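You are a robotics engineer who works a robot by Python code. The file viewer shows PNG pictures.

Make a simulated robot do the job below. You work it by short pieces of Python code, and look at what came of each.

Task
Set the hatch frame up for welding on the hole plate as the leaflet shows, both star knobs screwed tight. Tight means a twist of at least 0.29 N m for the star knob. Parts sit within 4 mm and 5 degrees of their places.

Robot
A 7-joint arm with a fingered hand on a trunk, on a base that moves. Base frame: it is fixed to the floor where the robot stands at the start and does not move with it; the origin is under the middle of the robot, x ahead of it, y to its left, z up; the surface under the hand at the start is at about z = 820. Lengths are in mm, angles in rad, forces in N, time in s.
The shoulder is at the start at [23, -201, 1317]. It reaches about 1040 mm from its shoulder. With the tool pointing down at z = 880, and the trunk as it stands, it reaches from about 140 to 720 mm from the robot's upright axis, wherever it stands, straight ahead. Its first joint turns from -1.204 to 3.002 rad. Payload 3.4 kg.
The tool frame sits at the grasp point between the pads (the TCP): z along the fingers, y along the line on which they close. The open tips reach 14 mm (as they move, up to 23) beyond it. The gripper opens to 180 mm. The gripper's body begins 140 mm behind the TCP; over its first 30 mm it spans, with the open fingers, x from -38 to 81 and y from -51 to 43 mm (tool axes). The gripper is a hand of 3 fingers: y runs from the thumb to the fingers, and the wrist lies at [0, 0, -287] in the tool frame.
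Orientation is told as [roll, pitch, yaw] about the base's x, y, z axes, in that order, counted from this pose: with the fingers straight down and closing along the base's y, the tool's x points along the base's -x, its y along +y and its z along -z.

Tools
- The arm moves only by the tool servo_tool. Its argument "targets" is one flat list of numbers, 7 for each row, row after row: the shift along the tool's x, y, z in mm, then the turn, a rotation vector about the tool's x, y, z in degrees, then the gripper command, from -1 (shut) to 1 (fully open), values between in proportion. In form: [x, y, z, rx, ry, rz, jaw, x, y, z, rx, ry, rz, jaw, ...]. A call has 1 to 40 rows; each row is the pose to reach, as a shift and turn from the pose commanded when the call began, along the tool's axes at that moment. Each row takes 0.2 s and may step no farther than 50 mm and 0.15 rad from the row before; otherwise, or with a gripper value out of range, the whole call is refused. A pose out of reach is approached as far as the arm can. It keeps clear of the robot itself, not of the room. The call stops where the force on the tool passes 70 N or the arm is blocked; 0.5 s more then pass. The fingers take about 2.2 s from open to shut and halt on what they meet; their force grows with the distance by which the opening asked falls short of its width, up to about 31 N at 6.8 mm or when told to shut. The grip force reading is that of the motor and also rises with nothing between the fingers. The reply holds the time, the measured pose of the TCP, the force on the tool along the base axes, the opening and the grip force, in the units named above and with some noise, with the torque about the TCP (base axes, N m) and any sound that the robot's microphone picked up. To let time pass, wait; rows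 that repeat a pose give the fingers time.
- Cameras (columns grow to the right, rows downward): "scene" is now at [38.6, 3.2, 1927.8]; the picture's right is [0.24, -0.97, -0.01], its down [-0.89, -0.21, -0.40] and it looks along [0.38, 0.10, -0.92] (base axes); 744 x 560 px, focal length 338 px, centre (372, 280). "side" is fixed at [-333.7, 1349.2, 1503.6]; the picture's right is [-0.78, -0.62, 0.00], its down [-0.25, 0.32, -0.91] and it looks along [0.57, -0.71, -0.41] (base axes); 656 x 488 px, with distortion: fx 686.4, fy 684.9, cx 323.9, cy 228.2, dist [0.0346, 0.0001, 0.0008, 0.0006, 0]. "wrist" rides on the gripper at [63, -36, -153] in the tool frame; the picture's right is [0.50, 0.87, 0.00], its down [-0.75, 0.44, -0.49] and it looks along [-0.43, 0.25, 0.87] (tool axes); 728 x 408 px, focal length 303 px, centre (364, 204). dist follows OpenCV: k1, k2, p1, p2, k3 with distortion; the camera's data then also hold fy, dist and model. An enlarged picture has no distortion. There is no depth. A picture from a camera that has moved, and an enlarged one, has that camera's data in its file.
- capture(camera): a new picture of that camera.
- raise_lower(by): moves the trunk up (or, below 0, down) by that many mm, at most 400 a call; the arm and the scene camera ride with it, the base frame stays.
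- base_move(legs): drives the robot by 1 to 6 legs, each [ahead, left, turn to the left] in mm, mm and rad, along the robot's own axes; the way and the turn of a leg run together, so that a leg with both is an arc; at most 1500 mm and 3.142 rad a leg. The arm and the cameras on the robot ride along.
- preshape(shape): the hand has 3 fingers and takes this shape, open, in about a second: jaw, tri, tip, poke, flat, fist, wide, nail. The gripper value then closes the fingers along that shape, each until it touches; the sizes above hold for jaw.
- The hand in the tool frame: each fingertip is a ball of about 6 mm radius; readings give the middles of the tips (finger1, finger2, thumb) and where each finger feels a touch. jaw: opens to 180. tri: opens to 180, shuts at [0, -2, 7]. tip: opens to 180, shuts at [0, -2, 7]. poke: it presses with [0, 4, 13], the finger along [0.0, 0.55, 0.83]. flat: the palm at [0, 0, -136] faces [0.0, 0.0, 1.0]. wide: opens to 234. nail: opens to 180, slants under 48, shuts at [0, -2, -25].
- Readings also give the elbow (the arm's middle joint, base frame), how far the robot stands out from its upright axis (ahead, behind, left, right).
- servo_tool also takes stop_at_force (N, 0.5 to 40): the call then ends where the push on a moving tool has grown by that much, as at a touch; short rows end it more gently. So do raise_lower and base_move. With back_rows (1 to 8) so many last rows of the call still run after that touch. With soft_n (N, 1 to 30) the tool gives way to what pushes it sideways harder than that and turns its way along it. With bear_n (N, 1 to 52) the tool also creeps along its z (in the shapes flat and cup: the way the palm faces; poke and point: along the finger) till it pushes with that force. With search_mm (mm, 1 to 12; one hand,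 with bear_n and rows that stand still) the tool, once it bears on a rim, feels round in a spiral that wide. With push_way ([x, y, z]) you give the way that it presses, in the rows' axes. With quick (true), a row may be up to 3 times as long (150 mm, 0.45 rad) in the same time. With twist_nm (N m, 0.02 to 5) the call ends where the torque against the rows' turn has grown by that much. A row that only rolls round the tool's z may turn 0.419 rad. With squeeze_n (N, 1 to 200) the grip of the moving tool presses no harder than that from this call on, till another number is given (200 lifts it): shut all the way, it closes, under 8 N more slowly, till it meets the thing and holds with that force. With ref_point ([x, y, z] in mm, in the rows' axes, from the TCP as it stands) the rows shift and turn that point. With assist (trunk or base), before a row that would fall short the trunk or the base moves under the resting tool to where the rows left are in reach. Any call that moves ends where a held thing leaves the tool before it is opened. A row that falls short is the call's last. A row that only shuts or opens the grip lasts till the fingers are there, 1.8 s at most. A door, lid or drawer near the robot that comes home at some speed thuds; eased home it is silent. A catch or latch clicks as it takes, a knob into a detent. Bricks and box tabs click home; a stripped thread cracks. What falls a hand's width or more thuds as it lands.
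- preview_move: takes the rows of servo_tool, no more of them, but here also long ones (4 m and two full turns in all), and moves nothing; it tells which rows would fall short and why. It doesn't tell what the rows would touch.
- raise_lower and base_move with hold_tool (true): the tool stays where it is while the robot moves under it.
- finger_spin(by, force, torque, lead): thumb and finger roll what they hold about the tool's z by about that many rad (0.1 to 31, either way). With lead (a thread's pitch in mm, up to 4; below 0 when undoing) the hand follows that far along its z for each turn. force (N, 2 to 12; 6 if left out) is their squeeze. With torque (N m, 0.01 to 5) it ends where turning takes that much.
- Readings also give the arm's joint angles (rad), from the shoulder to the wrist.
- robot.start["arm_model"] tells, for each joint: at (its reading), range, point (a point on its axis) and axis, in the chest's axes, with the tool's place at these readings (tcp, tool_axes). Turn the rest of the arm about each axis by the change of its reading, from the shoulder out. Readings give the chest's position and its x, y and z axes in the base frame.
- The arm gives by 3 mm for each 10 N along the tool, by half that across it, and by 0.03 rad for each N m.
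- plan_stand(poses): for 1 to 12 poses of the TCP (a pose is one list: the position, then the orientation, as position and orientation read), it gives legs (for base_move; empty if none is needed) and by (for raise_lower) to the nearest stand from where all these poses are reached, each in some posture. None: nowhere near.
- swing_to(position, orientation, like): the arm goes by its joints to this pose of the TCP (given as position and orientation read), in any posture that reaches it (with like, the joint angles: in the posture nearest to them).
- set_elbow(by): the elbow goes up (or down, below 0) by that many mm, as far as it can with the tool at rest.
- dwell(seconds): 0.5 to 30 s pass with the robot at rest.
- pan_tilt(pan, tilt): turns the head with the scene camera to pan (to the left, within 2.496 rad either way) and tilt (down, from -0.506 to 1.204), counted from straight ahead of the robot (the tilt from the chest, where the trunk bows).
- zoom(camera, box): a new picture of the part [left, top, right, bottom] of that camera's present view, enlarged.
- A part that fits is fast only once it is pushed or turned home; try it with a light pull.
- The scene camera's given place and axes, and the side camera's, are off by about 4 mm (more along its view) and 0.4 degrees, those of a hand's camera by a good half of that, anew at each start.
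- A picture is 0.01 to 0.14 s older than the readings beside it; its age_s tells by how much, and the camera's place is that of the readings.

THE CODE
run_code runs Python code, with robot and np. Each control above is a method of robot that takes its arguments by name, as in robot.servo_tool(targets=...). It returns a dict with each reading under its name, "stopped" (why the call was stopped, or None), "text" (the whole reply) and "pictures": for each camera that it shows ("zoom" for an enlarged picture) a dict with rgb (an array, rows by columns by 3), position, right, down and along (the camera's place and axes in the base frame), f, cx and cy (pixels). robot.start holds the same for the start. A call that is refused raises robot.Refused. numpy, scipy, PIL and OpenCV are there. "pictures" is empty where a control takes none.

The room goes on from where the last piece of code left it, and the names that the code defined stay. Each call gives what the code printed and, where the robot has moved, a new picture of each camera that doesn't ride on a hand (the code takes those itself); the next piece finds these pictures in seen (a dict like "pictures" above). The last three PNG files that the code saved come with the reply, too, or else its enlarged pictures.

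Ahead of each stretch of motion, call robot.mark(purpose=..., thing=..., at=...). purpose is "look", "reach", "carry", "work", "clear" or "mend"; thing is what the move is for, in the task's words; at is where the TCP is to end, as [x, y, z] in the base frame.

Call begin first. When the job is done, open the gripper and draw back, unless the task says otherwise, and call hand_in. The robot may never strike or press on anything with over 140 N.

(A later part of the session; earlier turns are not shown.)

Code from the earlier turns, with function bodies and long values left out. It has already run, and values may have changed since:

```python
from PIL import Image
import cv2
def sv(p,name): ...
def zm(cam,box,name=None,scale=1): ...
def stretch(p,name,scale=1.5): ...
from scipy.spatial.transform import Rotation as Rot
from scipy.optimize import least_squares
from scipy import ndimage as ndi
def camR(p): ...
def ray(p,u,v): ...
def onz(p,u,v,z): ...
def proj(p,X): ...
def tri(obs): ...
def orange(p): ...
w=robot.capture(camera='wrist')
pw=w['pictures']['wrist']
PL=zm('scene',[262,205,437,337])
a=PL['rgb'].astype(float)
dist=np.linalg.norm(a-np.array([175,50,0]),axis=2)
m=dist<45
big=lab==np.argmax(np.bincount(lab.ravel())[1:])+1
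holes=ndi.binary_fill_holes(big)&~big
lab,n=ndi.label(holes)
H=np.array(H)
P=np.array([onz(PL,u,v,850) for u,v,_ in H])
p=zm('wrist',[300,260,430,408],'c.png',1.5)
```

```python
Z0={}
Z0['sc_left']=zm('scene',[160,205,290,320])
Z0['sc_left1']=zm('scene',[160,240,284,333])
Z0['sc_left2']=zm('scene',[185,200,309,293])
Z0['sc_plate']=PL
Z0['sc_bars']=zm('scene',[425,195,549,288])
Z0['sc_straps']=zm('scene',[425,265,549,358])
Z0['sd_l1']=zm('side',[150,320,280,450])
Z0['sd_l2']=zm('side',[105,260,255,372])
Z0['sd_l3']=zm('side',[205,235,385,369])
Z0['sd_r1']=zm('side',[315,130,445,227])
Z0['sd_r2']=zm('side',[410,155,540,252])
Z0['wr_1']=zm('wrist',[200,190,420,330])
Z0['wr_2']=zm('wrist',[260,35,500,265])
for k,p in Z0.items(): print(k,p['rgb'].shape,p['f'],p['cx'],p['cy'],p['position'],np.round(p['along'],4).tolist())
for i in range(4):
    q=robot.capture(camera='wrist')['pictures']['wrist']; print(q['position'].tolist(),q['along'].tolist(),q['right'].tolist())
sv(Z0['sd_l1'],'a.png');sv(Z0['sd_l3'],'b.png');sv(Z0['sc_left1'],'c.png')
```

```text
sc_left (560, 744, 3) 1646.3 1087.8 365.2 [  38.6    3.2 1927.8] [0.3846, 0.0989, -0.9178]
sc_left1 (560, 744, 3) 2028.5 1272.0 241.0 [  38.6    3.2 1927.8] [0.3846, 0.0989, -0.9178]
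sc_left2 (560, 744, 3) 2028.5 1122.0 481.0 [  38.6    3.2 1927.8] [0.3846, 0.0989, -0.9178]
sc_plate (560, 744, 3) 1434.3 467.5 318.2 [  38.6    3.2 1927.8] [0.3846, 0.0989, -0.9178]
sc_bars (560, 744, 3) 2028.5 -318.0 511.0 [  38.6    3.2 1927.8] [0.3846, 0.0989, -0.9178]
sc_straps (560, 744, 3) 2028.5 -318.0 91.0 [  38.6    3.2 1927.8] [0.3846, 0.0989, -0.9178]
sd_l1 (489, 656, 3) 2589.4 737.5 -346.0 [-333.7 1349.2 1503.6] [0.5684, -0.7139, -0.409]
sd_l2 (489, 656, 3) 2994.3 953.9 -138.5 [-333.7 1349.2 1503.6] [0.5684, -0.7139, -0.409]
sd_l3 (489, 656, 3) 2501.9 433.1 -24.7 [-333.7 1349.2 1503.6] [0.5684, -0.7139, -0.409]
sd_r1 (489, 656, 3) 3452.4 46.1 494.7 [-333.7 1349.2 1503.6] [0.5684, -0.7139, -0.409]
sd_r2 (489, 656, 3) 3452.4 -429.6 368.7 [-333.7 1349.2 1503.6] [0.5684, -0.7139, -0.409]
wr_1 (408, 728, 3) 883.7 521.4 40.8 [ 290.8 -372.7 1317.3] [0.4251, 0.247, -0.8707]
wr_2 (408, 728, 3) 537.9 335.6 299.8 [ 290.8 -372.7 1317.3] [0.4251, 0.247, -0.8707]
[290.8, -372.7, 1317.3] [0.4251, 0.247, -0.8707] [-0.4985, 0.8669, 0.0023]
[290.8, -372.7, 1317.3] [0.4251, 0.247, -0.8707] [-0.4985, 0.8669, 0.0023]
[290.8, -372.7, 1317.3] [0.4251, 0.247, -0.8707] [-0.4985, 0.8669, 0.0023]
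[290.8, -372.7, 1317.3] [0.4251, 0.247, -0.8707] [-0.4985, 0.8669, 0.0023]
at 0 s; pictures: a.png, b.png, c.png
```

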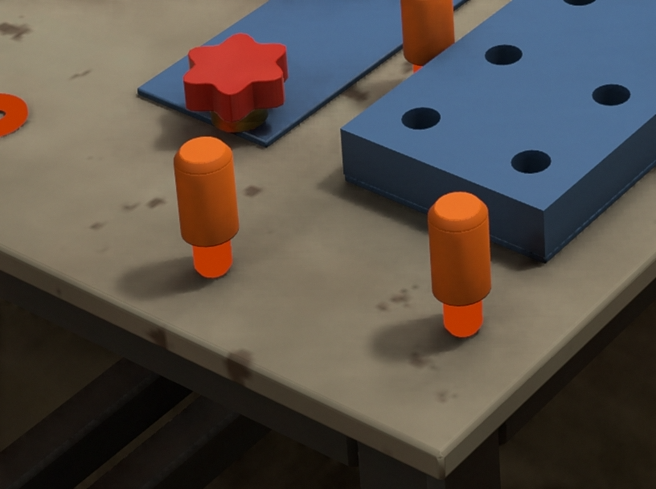

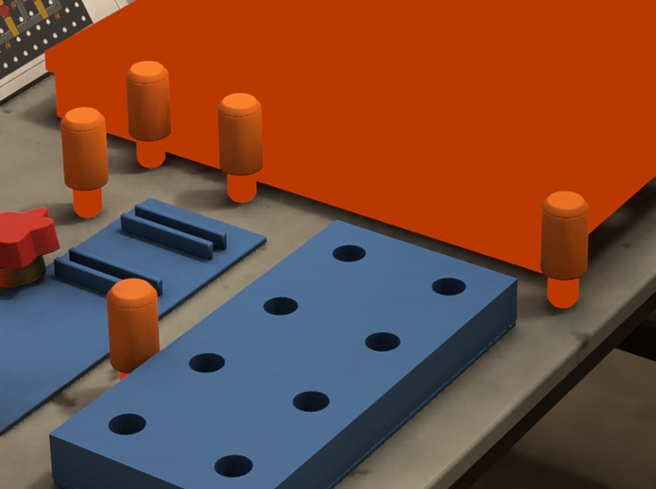

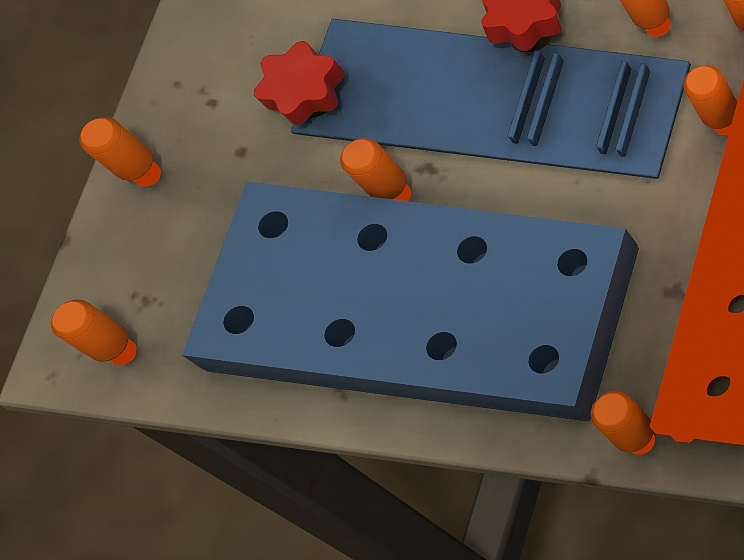

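```python
def blob(p,u,v,r=30,tol=None):
    a=p['rgb'].astype(float); h,w=a.shape[:2]
    x0,x1,y0,y1=max(0,u-r),min(w,u+r),max(0,v-r),min(h,v+r)
    s=a[y0:y1,x0:x1]
    ring=np.r_[s[0],s[-1],s[:,0],s[:,-1]]
    bg=np.median(ring,axis=0)
    d=np.linalg.norm(s-bg,axis=2)
    th=tol or 0.4*np.percentile(d[v-y0-2:v-y0+3,u-x0-2:u-x0+3],50)
    lab,n=ndi.label(d>th); m=ndi.binary_fill_holes(lab==lab[v-y0,u-x0])
    y,x=np.nonzero(m); return x.mean()+x0+.5,y.mean()+y0+.5,m.sum()
OBS=[] # (cam id, pic, name, u, v)
for nm,(u,v) in dict(b0=(273,224),b1=(372,237),b2=(472,249),b3=(572,262),b4=(238,319),b5=(340,332),b6=(441,346),b7=(543,359)).items():
    b=blob(Z0['sc_left1'],u,v,24,tol=25);OBS.append(('scene',Z0['sc_left1'],nm,b[0],b[1]));print(nm,b)
for nm,(u,v) in dict(b0=(127,424),b1=(207,362),b2=(281,306),b3=(349,253),b4=(234,466),b5=(311,401),b6=(382,342),b7=(449,286)).items():
    b=blob(Z0['sd_l3'],u,v,23,tol=40);OBS.append(('side',Z0['sd_l3'],nm,b[0],b[1]));print(nm,b)
for nm in ['b%d'%i for i in range(8)]:
    print(nm,tri([(o[1],o[3],o[4]) for o in OBS if o[2]==nm]))
def big(p,name,s=2):
    im=Image.fromarray(p['rgb']);im.resize((im.width*s,im.height*s),Image.LANCZOS).save(name)
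big(Z0['sc_straps'],'a.png');big(Z0['sd_r2'],'b.png');big(Z0['wr_2'],'c.png')
```

```text
b0 (np.float64(273.2621283255086), np.float64(224.75039123630674), np.int64(639))
b1 (np.float64(372.23798449612406), np.float64(237.4953488372093), np.int64(645))
b2 (np.float64(472.0092024539877), np.float64(249.96779141104295), np.int64(652))
b3 (np.float64(572.3949771689498), np.float64(262.4269406392694), np.int64(657))
b4 (np.float64(238.77510917030568), np.float64(320.0720524017467), np.int64(687))
b5 (np.float64(339.73546511627904), np.float64(333.00726744186045), np.int64(688))
b6 (np.float64(441.4682997118156), np.float64(345.85158501440924), np.int64(694))
b7 (np.float64(543.8067047075606), np.float64(359.1947218259629), np.int64(701))
b0 (np.float64(127.17526555386951), np.float64(424.27693474962064), np.int64(659))
b1 (np.float64(207.01965811965812), np.float64(362.98547008547007), np.int64(585))
b2 (np.float64(280.74568138195775), np.float64(306.17946257197696), np.int64(521))
b3 (np.float64(349.1279569892473), np.float64(253.48709677419356), np.int64(465))
b4 (np.float64(233.56770098730607), np.float64(466.20098730606486), np.int64(709))
b5 (np.float64(311.0984126984127), np.float64(401.52222222222224), np.int64(630))
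b6 (np.float64(382.6556350626118), np.float64(341.9472271914132), np.int64(559))
b7 (np.float64(448.81717171717173), np.float64(286.7848484848485), np.int64(495))
b0 (array([366.55, 688.77, 851.44]), [2.9, 2.9])
b1 (array([372.68, 629.27, 851.5 ]), [3.1, 3.1])
b2 (array([379.  , 569.72, 851.56]), [3.2, 3.2])
b3 (array([385.35, 510.18, 851.62]), [3.3, 3.3])
b4 (array([306.83, 682.44, 851.46]), [2.9, 2.9])
b5 (array([313.1 , 622.93, 851.58]), [3.0, 3.0])
b6 (array([319.47, 563.39, 851.61]), [3.0, 3.0])
b7 (array([325.73, 503.86, 851.61]), [3.2, 3.2])
at 0 s; pictures: a.png, b.png, c.png
```

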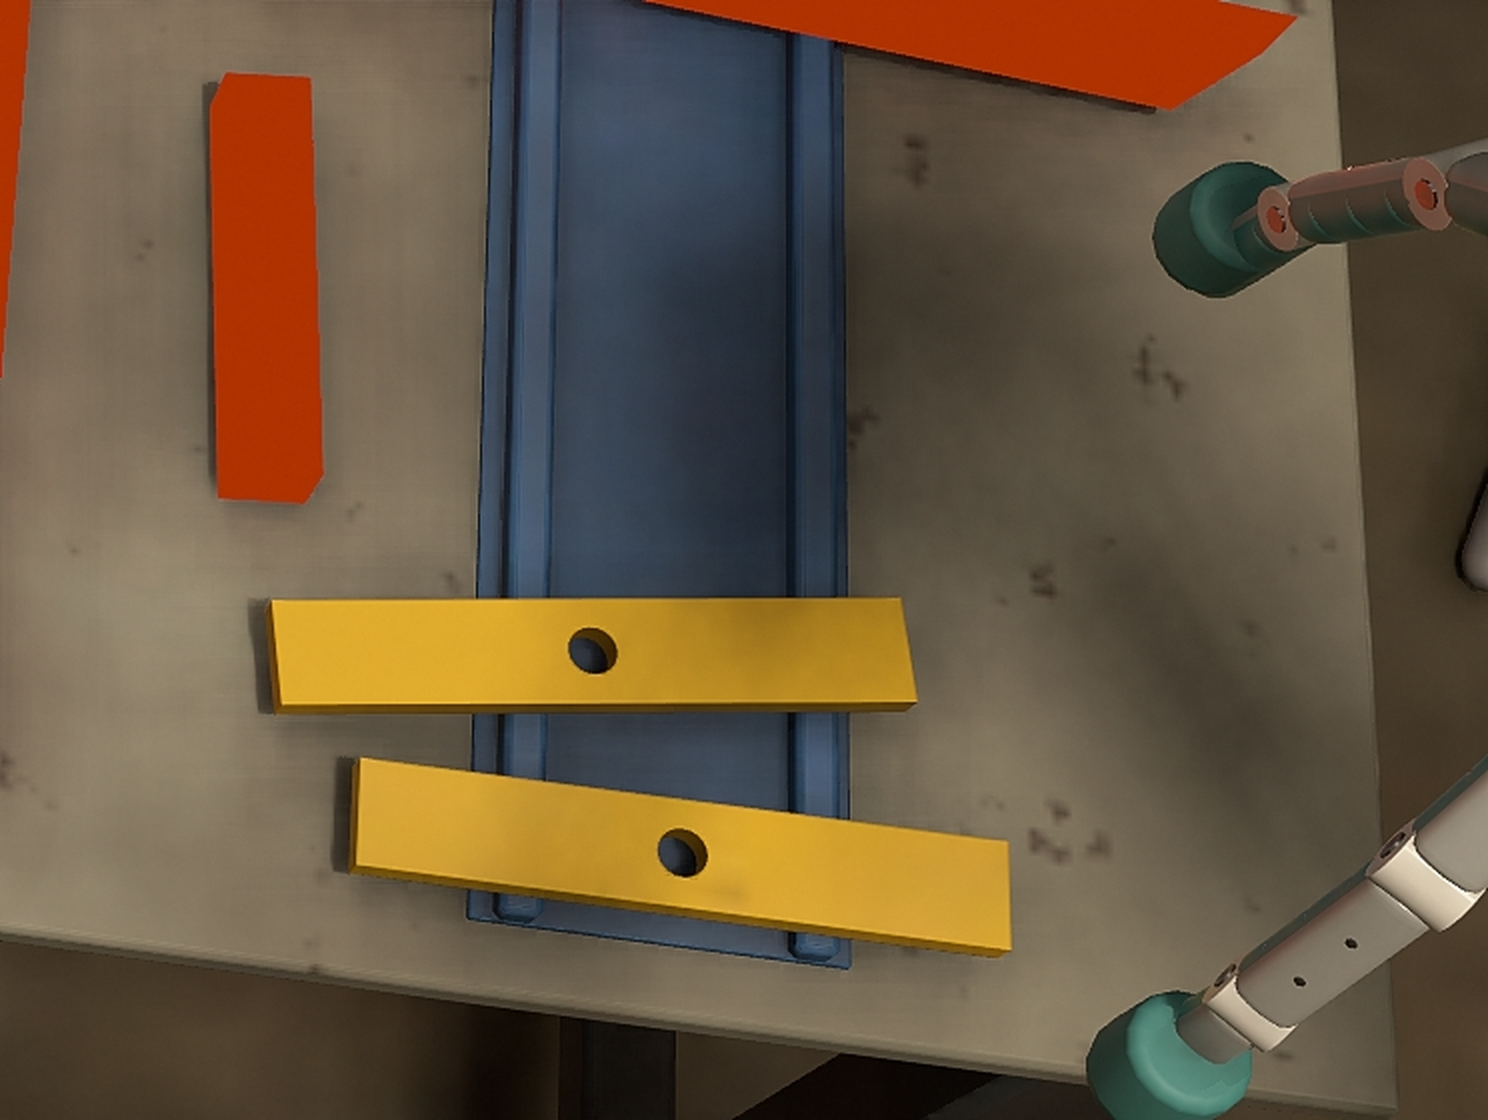

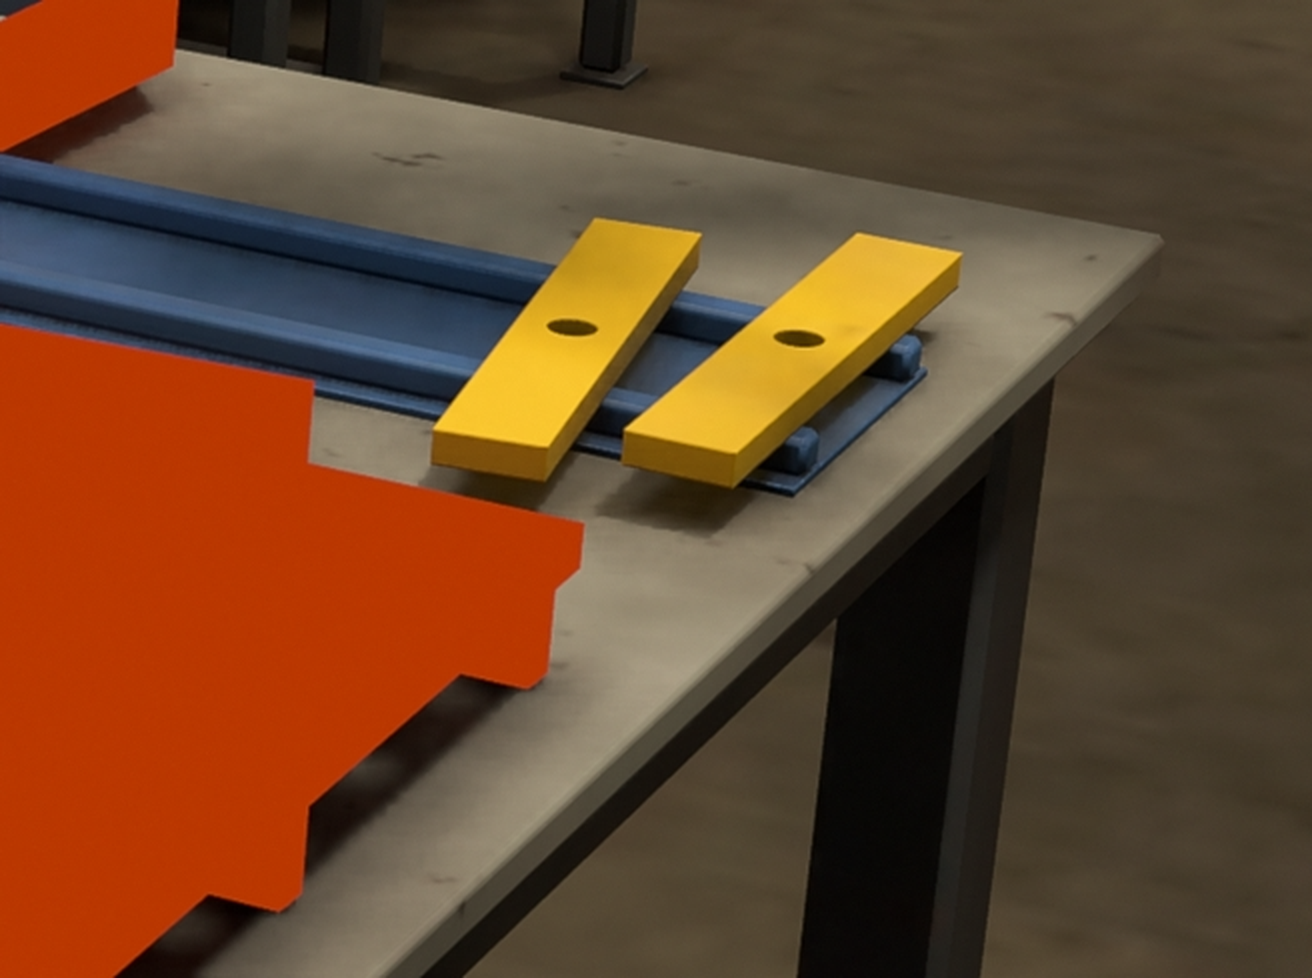

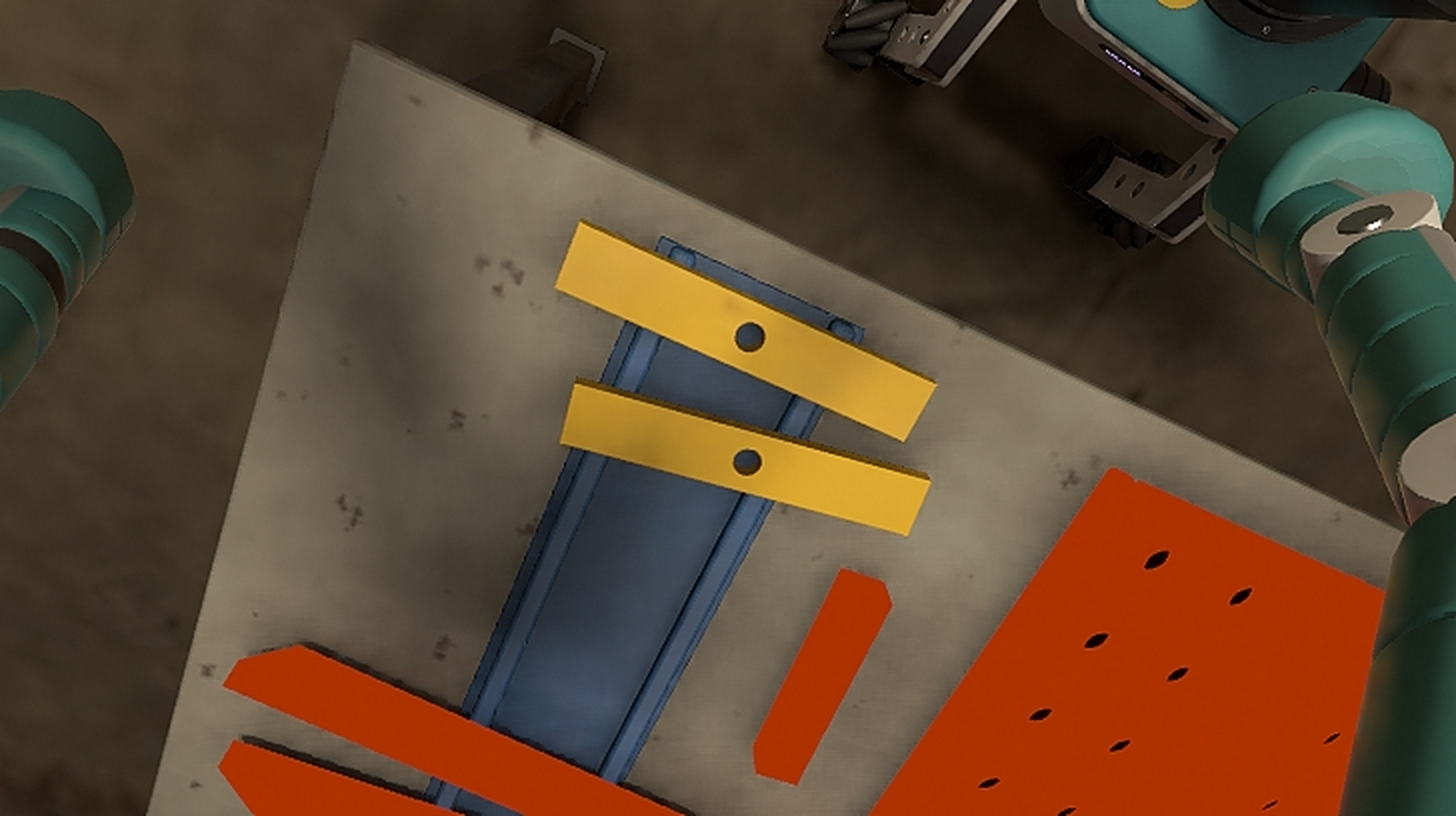

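```python
def add(cam,p,nm,u,v,s=1): OBS.append((cam,p,nm,u/s,v/s))
# straps: top corners
for nm,uv in dict(A0=(272,601),A1=(901,598),A2=(917,701),A3=(281,705),Ah=(592.5,651),B0=(358,758),B1=(1008,841),B2=(1011.5,950),B3=(356,869),Bh=(682.5,853)).items(): add('scene',Z0['sc_straps'],nm,*uv,s=2)
for nm,uv in dict(A0=(433,431),A1=(595,218),A2=(701,233),A3=(548,447),Ah=(572.5,327.5),B0=(624,432),B1=(857,233),B2=(963,253),B3=(737,454),Bh=(799.5,338.5)).items(): add('side',Z0['sd_r2'],nm,*uv,s=2)
for nm,uv in dict(A0=(908,536),A1=(560,443),A2=(577,383),A3=(931,480),Ah=(747.5,462.5),B0=(905,442),B1=(555,287),B2=(581,222),B3=(936,384),Bh=(750,337)).items(): add('wrist',Z0['wr_2'],nm,*uv,s=2)
add('side',Z0['sd_r2'],'c_nr',584,523,2)
add('side',Z0['sd_l3'],'c_fl',45,52)
add('scene',PL,'c_fl',199,94,1.5);add('scene',PL,'c_fr',1069.5,193,1.5)
PLATE=np.array([504.5,192,0.103,856.,12.])
def plate_pt(uu,vv,dz=0,pl=None):
    # uu: to the right (-y), vv: away (+x); dz over the top face
    pl=PLATE if pl is None else pl
    c,s=np.cos(pl[2]),np.sin(pl[2])
    return np.array([pl[0]+vv*c+uu*s,pl[1]+vv*s-uu*c,pl[3]+pl[4]/2+dz])
def hole(r,c,dz=0,pl=None): return plate_pt((c-4.5)*50,(3-r)*50,dz,pl)
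def find_holes(p,minarea=12):
    a=p['rgb'].astype(float)
    m0=(a[...,0]>130)&(a[...,1]<75)&(a[...,2]<25)&(a[...,0]>2.6*a[...,1])
    med=np.median(a[m0],axis=0)
    d=np.linalg.norm(a-med,axis=2)
    m=d<45
    holes=ndi.binary_fill_holes(m)&~m
    lab,n=ndi.label(holes);out=[]
    for i,sl in enumerate(ndi.find_objects(lab)):
        mm=lab[sl]==i+1
        if mm.sum()>=minarea:
            y,x=np.nonzero(mm);out.append((x.mean()+sl[1].start+.5,y.mean()+sl[0].start+.5,mm.sum()))
    return np.array(out)
for cam,p in (('scene',PL),('wrist',Z0['wr_2'])):
    for u,v,ar in find_holes(p):
        X=onz(p,u,v,856)
        best=min(((np.linalg.norm(hole(r,c)[:2]-X[:2]),r,c) for r in range(7) for c in range(10)))
        if best[0]<20 and best[1:]!=(1,1) and (cam=='scene' or best[2]>=8):
            add(cam,p,('g',best[1],best[2]),u,v)
            if cam=='wrist': print(best,X-hole(best[1],best[2]))
CAL={c:np.zeros(6) for c in ('scene','side','wrist')}
def fix(p,cam,cal=None):
    e=(cal or CAL)[cam]; R=camR(p)
    R2=Rot.from_rotvec(e[3:]).as_matrix()@R
    q=dict(p); q['position']=np.array(p['position'])+R.T@e[:3]; q['right'],q['down'],q['along']=R2
    return q
def bundle(verbose=True):
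    global PLATE,CAL,PTS
    names=sorted({o[2] for o in OBS if isinstance(o[2],str) and not o[2].startswith('c_')})
    X0=[tri([(fix(o[1],o[0]),o[3],o[4]) for o in OBS if o[2]==n])[0] for n in names]
    cams=list(CAL)
    x0=np.r_[np.concatenate([CAL[c] for c in cams]),PLATE,np.ravel(X0)]
    groups={}
    for o in OBS: groups.setdefault(id(o[1]),[]).append(o)
    def unpack(x):
        k=6*len(cams)
        return {c:x[6*i:6*i+6] for i,c in enumerate(cams)},x[k:k+5],dict(zip(names,x[k+5:].reshape(-1,3)))
    def res(x,split=False):
        cal,pl,pts=unpack(x);r=[];info=[]
        for g in groups.values():
            p=fix(g[0][1],g[0][0],cal);X=[]
            for o in g:
                n=o[2]
                if isinstance(n,tuple): X.append(hole(n[1],n[2],-pl[4]/2,pl))
                elif n.startswith('c_'): X.append(plate_pt(250 if n[3]=='r' else -250,175 if n[2]=='f' else -175,0,pl))
                else: X.append(pts[n])
            d=proj(p,np.array(X))-np.array([[o[3],o[4]] for o in g]); r.append(d.ravel()/0.5);info.append((g[0][0],len(g),np.abs(d).mean().round(2),np.abs(d).max().round(2)))
        if split: return info
        for c in cams:
            s=0.55 if c=='wrist' else 1
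            r.append(cal[c]/(s*np.array([3,3,5,.005,.005,.005])))
        bz=np.array([pts['b%d'%i][2] for i in range(8)]); r.append((bz-bz.mean())/0.1)
        sz=np.array([pts[a+b][2] for a in 'AB' for b in '0123h']); r.append((sz-sz.mean())/0.3)
        r.append([(pl[4]-12)/3])
        return np.concatenate(r)
    s=least_squares(res,x0,loss='soft_l1',x_scale='jac')
    CAL,PLATE,PTS=unpack(s.x)
    if verbose:
        for c in cams: print(c,CAL[c][:3],np.degrees(CAL[c][3:]))
        print('plate',PLATE,np.degrees(PLATE[2])); print(res(s.x,True))
bundle()
for k,v in PTS.items(): print(k,v)
```

```text
(np.float64(2.7887800429944227), 6, 9) [ 1.89 -2.05 -6.  ]
(np.float64(2.7249355485317226), 6, 8) [ 1.88 -1.97 -6.  ]
(np.float64(3.1931620816536763), 5, 9) [ 2.3  -2.22 -6.  ]
(np.float64(2.9481444154475773), 5, 8) [ 1.92 -2.24 -6.  ]
(np.float64(2.7393019561940544), 4, 9) [ 1.7  -2.15 -6.  ]
(np.float64(2.7376750828830345), 4, 8) [ 1.91 -1.96 -6.  ]
(np.float64(2.906153657556304), 3, 9) [ 1.95 -2.16 -6.  ]
scene [ 1.62 -1.87  1.88] [0.05 0.01 0.09]
side [ 0.74 -0.98 14.04] [ 0.14 -0.3  -0.03]
wrist [ 1.65 -0.25 -0.19] [-0.24  0.05  0.11]
plate [503.22 189.33   0.1  854.62  19.56] 5.973081013874893
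[('scene', 8, np.float64(0.19), np.float64(0.45)), ('side', 9, np.float64(0.34), np.float64(2.24)), ('scene', 10, np.float64(0.27), np.float64(1.75)), ('side', 11, np.float64(0.81), np.float64(13.71)), ('wrist', 17, np.float64(0.29), np.float64(1.31)), ('scene', 69, np.float64(0.16), np.float64(5.52))]
A0 [ 429.86 -156.59  844.62]
A1 [ 471.74 -325.83  844.76]
A2 [ 442.93 -332.7   844.85]
A3 [ 400.91 -163.79  844.81]
Ah [ 436.36 -244.75  844.84]
B0 [ 391.09 -186.23  844.63]
B1 [ 409.52 -360.22  844.67]
B2 [ 379.79 -363.4   844.73]
B3 [ 361.21 -190.04  844.7 ]
Bh [ 385.52 -275.21  844.74]
b0 [363.74 683.47 852.52]
b1 [369.83 624.41 852.49]
b2 [376.11 565.24 852.46]
b3 [382.44 506.01 852.45]
b4 [304.5  677.48 852.51]
b5 [310.75 618.34 852.49]
b6 [317.04 559.17 852.46]
b7 [323.26 499.97 852.44]
at 0 s; pictures: none, as the robot has not moved
```

```python
OBS=[o for o in OBS if not (isinstance(o[2],str) and o[2].startswith('c_'))]
bundle()
for k,v in PTS.items(): print(k,v)
def F(p,cam): return fix(p,cam)
print(tri([(F(Z0['sd_l3'],'side'),45,52),(F(PL,'scene'),199/1.5,94/1.5)]))
def to_plate(X):
    c,s=np.cos(PLATE[2]),np.sin(PLATE[2]);d=np.array(X[:2])-PLATE[:2]
    return np.array([d[0]*s-d[1]*c,d[0]*c+d[1]*s])
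zt=PLATE[3]+6
for cam,p,u,v in [('side',Z0['sd_l3'],45,52),('scene',PL,199/1.5,94/1.5),('scene',PL,1069.5/1.5,193/1.5),('side',Z0['sd_r2'],292,261.5)]:
    print(to_plate(onz(F(p,cam),u,v,zt)))
```

```text
scene [ 1.54 -1.86  2.08] [-0.01  0.04  0.05]
side [-0.72  0.51 -1.33] [ 0.19 -0.18 -0.04]
wrist [ 0.33 -0.47 -1.05] [-0.11 -0.04  0.1 ]
plate [504.27 190.36   0.1  855.03  12.  ] 5.943872947020125
[('scene', 8, np.float64(0.06), np.float64(0.23)), ('side', 8, np.float64(0.08), np.float64(0.22)), ('scene', 10, np.float64(0.18), np.float64(1.21)), ('side', 10, np.float64(0.11), np.float64(0.37)), ('wrist', 17, np.float64(0.19), np.float64(0.65)), ('scene', 67, np.float64(0.06), np.float64(0.21))]
A0 [ 431.72 -155.64  841.87]
A1 [ 473.81 -325.55  841.97]
A2 [ 444.81 -332.42  842.08]
A3 [ 402.58 -162.88  842.06]
Ah [ 438.23 -244.15  842.07]
B0 [ 392.72 -185.47  841.86]
B1 [ 411.2  -360.07  841.9 ]
B2 [ 381.26 -363.27  841.98]
B3 [ 362.59 -189.37  841.89]
Bh [ 387.06 -274.75  841.98]
b0 [366.91 688.54 847.6 ]
b1 [372.97 628.93 847.6 ]
b2 [379.21 569.27 847.6 ]
b3 [385.48 509.62 847.59]
b4 [307.08 682.29 847.6 ]
b5 [313.29 622.65 847.6 ]
b6 [319.56 563.01 847.59]
b7 [325.75 503.38 847.58]
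(array([656.74, 462.17, 861.21]), [0.3, 0.3])
[-254.13  180.46]
[-254.49  179.61]
[254.95 179.66]
[ 253.93 -180.18]
at 0 s; pictures: none, as the robot has not moved
```

```python
big(Z0['sc_left2'],'a.png');big(Z0['sd_l2'],'b.png');big(Z0['sd_l1'],'c.png')
```

```text
at 0 s; pictures: a.png, b.png, c.png
```

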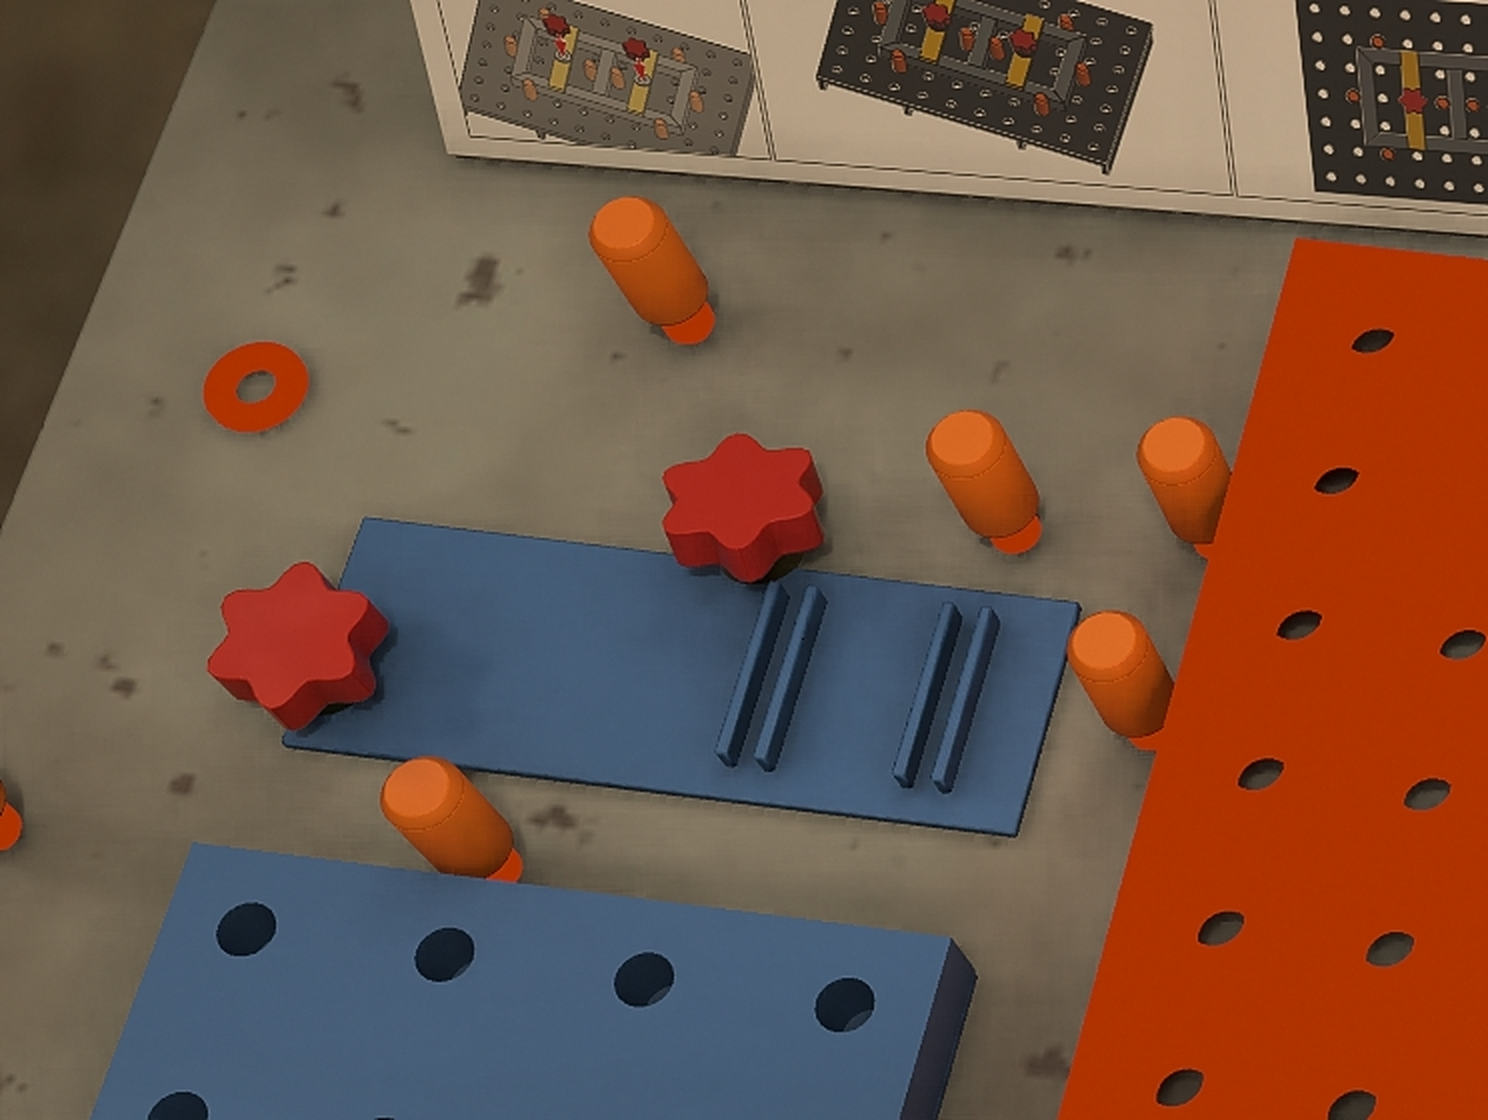

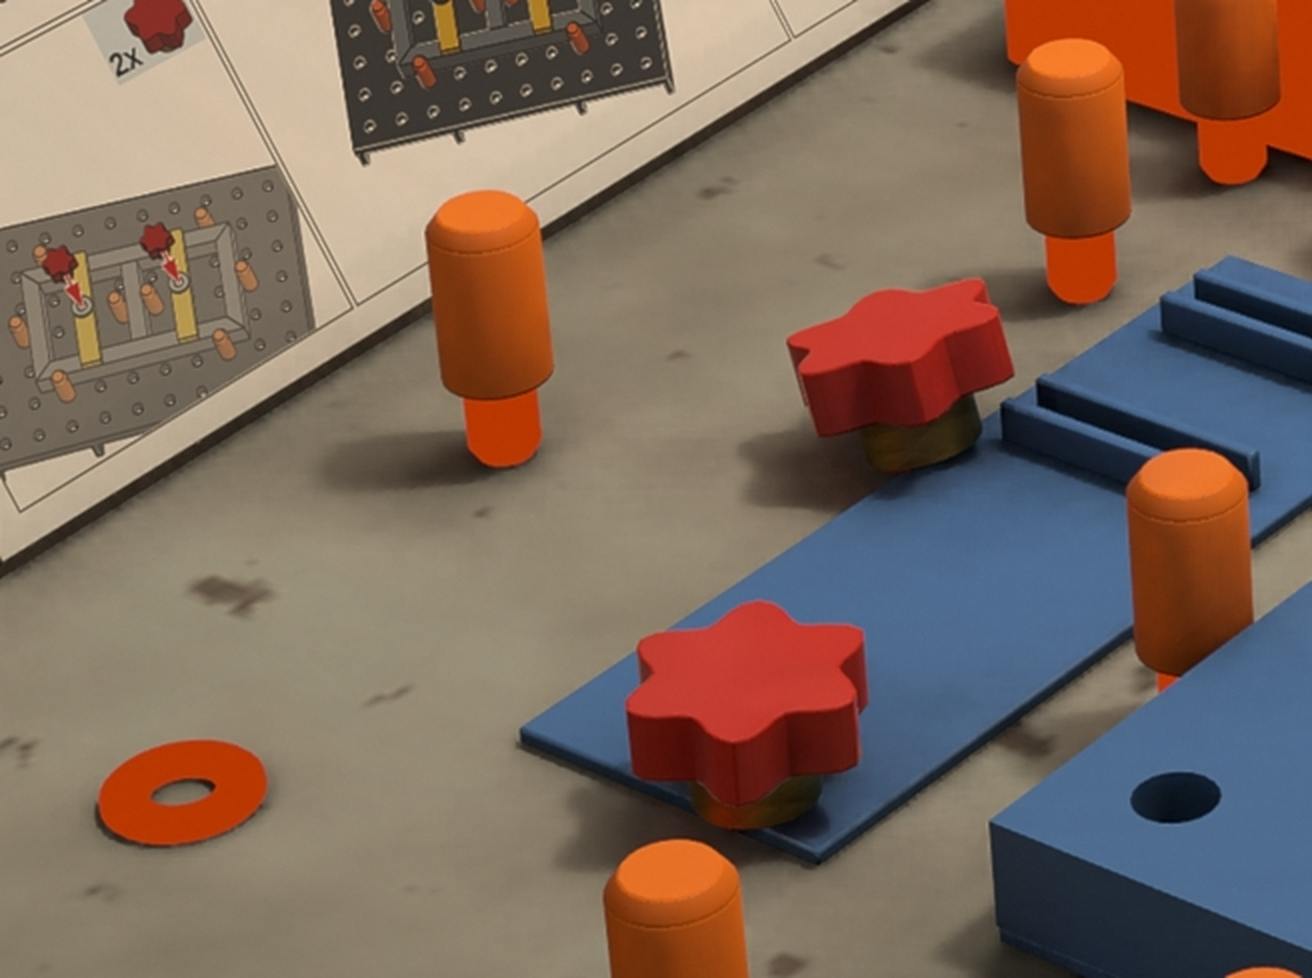

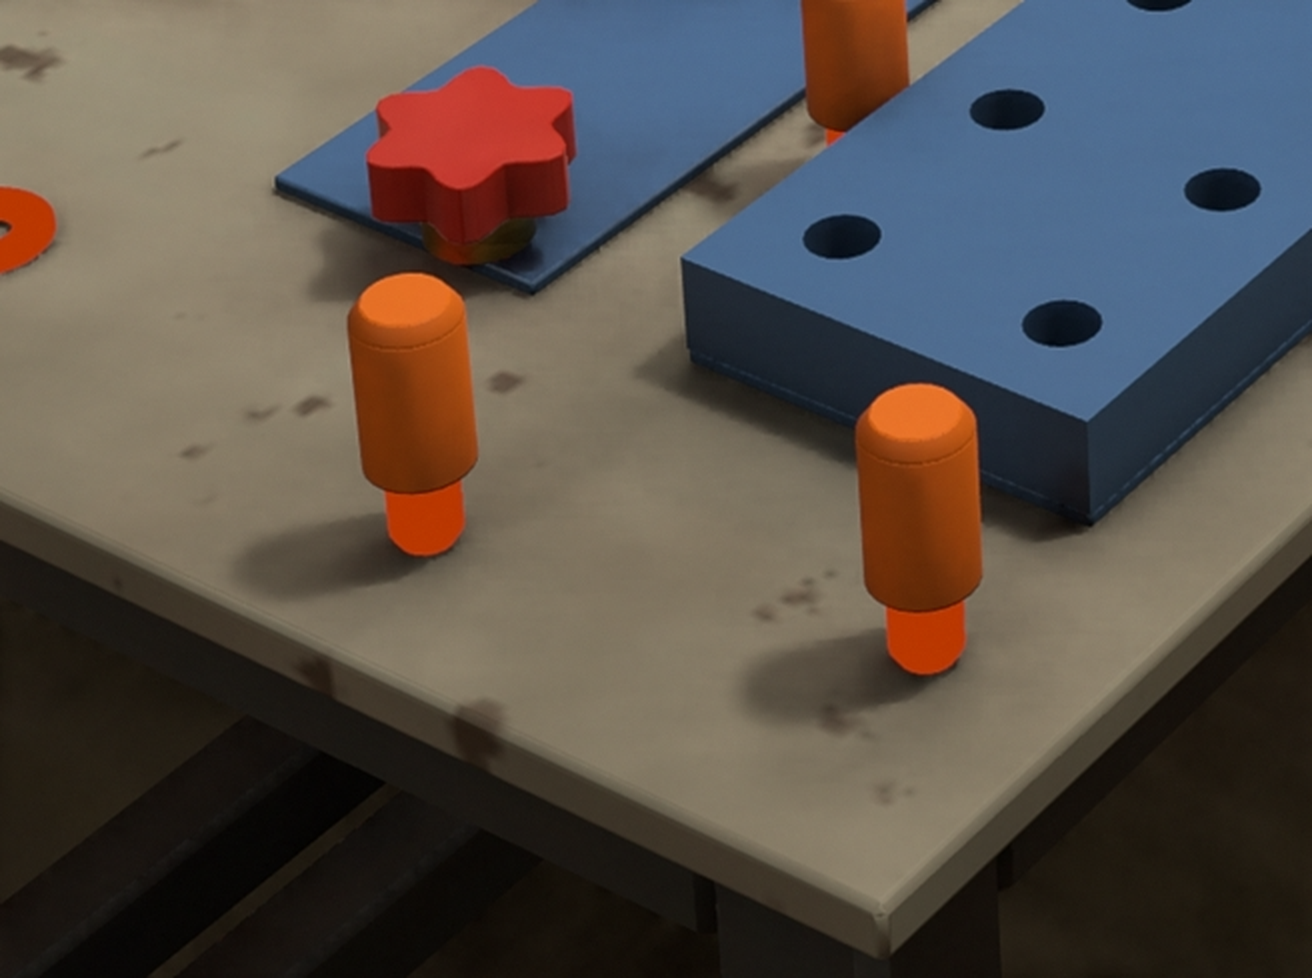

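```python
c1=F(Z0['sc_left1'],'scene');c2=F(Z0['sc_left2'],'scene');d1=F(Z0['sd_l1'],'side');d2=F(Z0['sd_l2'],'side');d3=F(Z0['sd_l3'],'side')
pinobs=dict(
 p0=[(c2,625/2,222/2),(d2,482/2,211/2)],
 p1=[(c2,962/2,437/2),(d2,1069/2,58/2),(d3,83.5,116)],
 p2=[(c2,1174/2,444/2),(d3,147.5,69)],
 p3=[(c2,1106/2,640/2),(d3,240,102)],
 p4=[(c2,417/2,787/2),(d2,1187/2,475/2)],
 p5=[(c1,97,132.5),(d1,407/2,300/2)],
 p6=[(c1,69,316),(d1,917/2,413/2)],
 p7=[(c1,611,409),(d3,566,201.5)])
PIN={}
for k,o in pinobs.items():
    X,e=tri(o);PIN[k]=X;print(k,X,e,to_plate(X))
print('stain',tri([(c2,482/2,282/2),(d2,232/2,593/2)]),tri([(c2,397/2,426/2),(d2,388/2,695/2)]),tri([(c2,182/2,784/2),(d1,506/2,381/2)]))
W1,e=tri([(c2,256/2,387/2),(d2,183/2,792/2)]);print('washer',W1,e)
print('washer od',np.linalg.norm(onz(d2,98/2,799/2,W1[2])-onz(d2,268/2,785/2,W1[2])),'id',np.linalg.norm(onz(d2,150/2,795/2,W1[2])-onz(d2,216/2,789/2,W1[2])))
# pin dims from d1
X=PIN['p6'];dep=(X-np.array([0,0,20])-d1['position'])@d1['along'];print('head d',119/2*dep/d1['f'],'shank d',78/2*(dep+12)/d1['f'])
for z in range(815,890,5): print(z,proj(d1,[X[0],X[1],z])*2, end=' ')
# knob tips
k1=[((302,562),(849,627)),]
print()
for a,b in [((302,563),(760,601)),((375,609),(862,629)),((366,681),(856,700)),((283,706),(737,742)),((208,662),(628,705)),((226,592),(641,640))]:
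    print('k1',tri([(c2,a[0]/2,a[1]/2),(d2,b[0]/2,b[1]/2)]))
for a,b in [((739,434),(885,292)),((808,452),(983,280)),((808,519),(998,309)),((738,550),(912,364)),((664,524),(806,375)),((666,469),(788,341))]:
    print('k2',tri([(c2,a[0]/2,a[1]/2),(d2,b[0]/2,b[1]/2)]))
print('leaflet',tri([(c2,447/2,152/2),(F(robot.zoom(camera='side',box=[15,110,255,330])['pictures']['zoom'],'side'),260,476)]))
sc=F(robot.start['pictures']['scene'],'scene');sd=F(robot.start['pictures']['side'],'side')
print(tri([(sc,202.5,131),(sd,24,176)]),tri([(sc,326,139),(sd,182,121)]), onz(sc,329,221,821))
for uv in [(160,306),(541,356),(533,199),(213,172)]: print('table',onz(sc,*uv,821))
```

```text
p0 [603.9  656.71 879.42] [0.1, 0.1] [-453.53  147.38]
p1 [556.24 528.66 879.36] [0.1, 0.2, 0.4] [-331.11   86.72]
p2 [568.91 466.28 879.17] [0.1, 0.1] [-267.75   92.86]
p3 [501.85 463.36 878.75] [0.2, 0.2] [-271.78   25.86]
p4 [410.14 639.64 879.3 ] [0.2, 0.2] [-456.61  -47.1 ]
p5 [387.02 792.32 879.72] [0.1, 0.1] [-610.87  -54.29]
p6 [278.74 754.85 879.61] [0.5, 0.5] [-584.81 -165.86]
p7 [298.87 442.24 878.7 ] [0.4, 0.4] [-271.79 -178.22]
stain (array([604.04, 730.03, 819.81]), [0.3, 0.3]) (array([547.72, 734.34, 820.  ]), [0.2, 0.2]) (array([415.27, 745.81, 820.19]), [0.0, 0.0])
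washer [549.9  782.96 821.55] [0.3, 0.3]
washer od 32.77081296085972 id 12.702658552551924
head d 23.841568264702545 shank d 15.807983275838923
815 [[928.9  672.75]] 820 [[927.85 653.03]] 825 [[926.8  633.23]] 830 [[925.73 613.36]] 835 [[924.67 593.4 ]] 840 [[923.6  573.37]] 845 [[922.53 553.26]] 850 [[921.45 533.07]] 855 [[920.37 512.8 ]] 860 [[919.28 492.45]] 865 [[918.19 472.02]] 870 [[917.1 451.5]] 875 [[916.   430.91]] 880 [[914.9  410.23]] 885 [[913.79 389.47]] 
k1 (array([469.48, 707.35, 864.95]), [7.1, 7.1])
k1 (array([464.47, 687.74, 851.25]), [8.3, 8.3])
k1 (array([452.96, 693.66, 837.8 ]), [1.5, 1.5])
k1 (array([447.08, 720.21, 838.81]), [7.2, 7.2])
k1 (array([451.63, 739.84, 854.36]), [9.2, 9.2])
k1 (array([464.13, 732.37, 864.68]), [2.2, 2.2])
k2 (array([546.1 , 601.87, 859.05]), [5.3, 5.3])
k2 (array([543.71, 579.16, 854.9 ]), [8.6, 8.6])
k2 (array([532.01, 578.98, 847.28]), [2.0, 2.0])
k2 (array([525.81, 603.01, 842.37]), [4.8, 4.8])
k2 (array([528.96, 627.22, 848.02]), [7.4, 7.4])
k2 (array([539.57, 626.9 , 855.13]), [3.0, 3.0])
leaflet (array([644.59, 757.48, 825.27]), [0.1, 0.1])
(array([ 793.4 ,  780.07, 1084.97]), [1.9, 1.9]) (array([ 854.04,  363.31, 1085.31]), [1.1, 1.1]) [706.72 342.49 821.  ]
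table [237.18 812.73 821.  ]
table [ 372.59 -473.07  821.  ]
table [ 993.98 -414.68  821.  ]
table [824.34 879.7  821.  ]
at 0 s; pictures: 036_zoom.png
```

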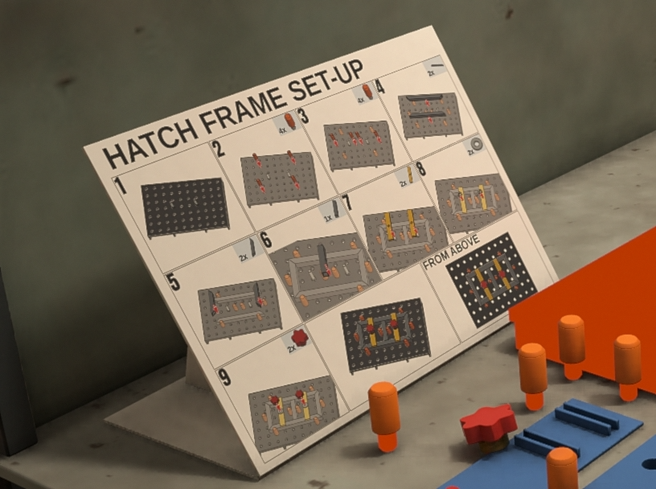

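```python
HOLES2=[(1,2),(1,7),(5,2),(5,7)];HOLES3=[(3,1),(3,4),(3,5),(3,8)]
for h in HOLES2+HOLES3+[(3,3),(3,6)]: print(h,hole(*h))
for yaw in (-24,36,96):
    y=np.radians(yaw)
    poses=[[*PIN[k][:2],875,0,0,y] for k in ('p0','p5','p6','p7','p2')]+[[550,783,830,0,0,y]]+[[*hole(*h)[:2],895,0,0,y] for h in [(1,7),(5,7),(3,8),(1,2)]]+[[*hole(1,7)[:2],990,0,0,y]]
    r=robot.plan_stand(poses=[[float(v) for v in p] for p in poses]);print(yaw,r['text'])
p=zm('scene',[150,280,560,520],'a.png',1.5)
p=zm('side',[200,230,656,488],'b.png',1.5)
```

```text
(1, 2) [590.79 325.04 861.03]
(1, 7) [616.68  76.38 861.03]
(5, 2) [391.87 304.33 861.03]
(5, 7) [417.76  55.67 861.03]
(3, 1) [486.15 364.42 861.03]
(3, 4) [501.69 215.22 861.03]
(3, 5) [506.86 165.49 861.03]
(3, 8) [522.4   16.3  861.03]
(3, 3) [496.51 264.95 861.03]
(3, 6) [512.04 115.76 861.03]
-24 legs: [[150.0, 450.0, 0.0], [0.0, 0.0, 0.262]]
by: 0.0
36 legs: [[75.0, 450.0, 0.0], [0.0, 0.0, 0.262]]
by: -100.0
96 legs: [[150.0, 450.0, 0.0], [0.0, 0.0, 0.262]]
by: 0.0
at 0 s; pictures: scene, side, a.png, b.png
```

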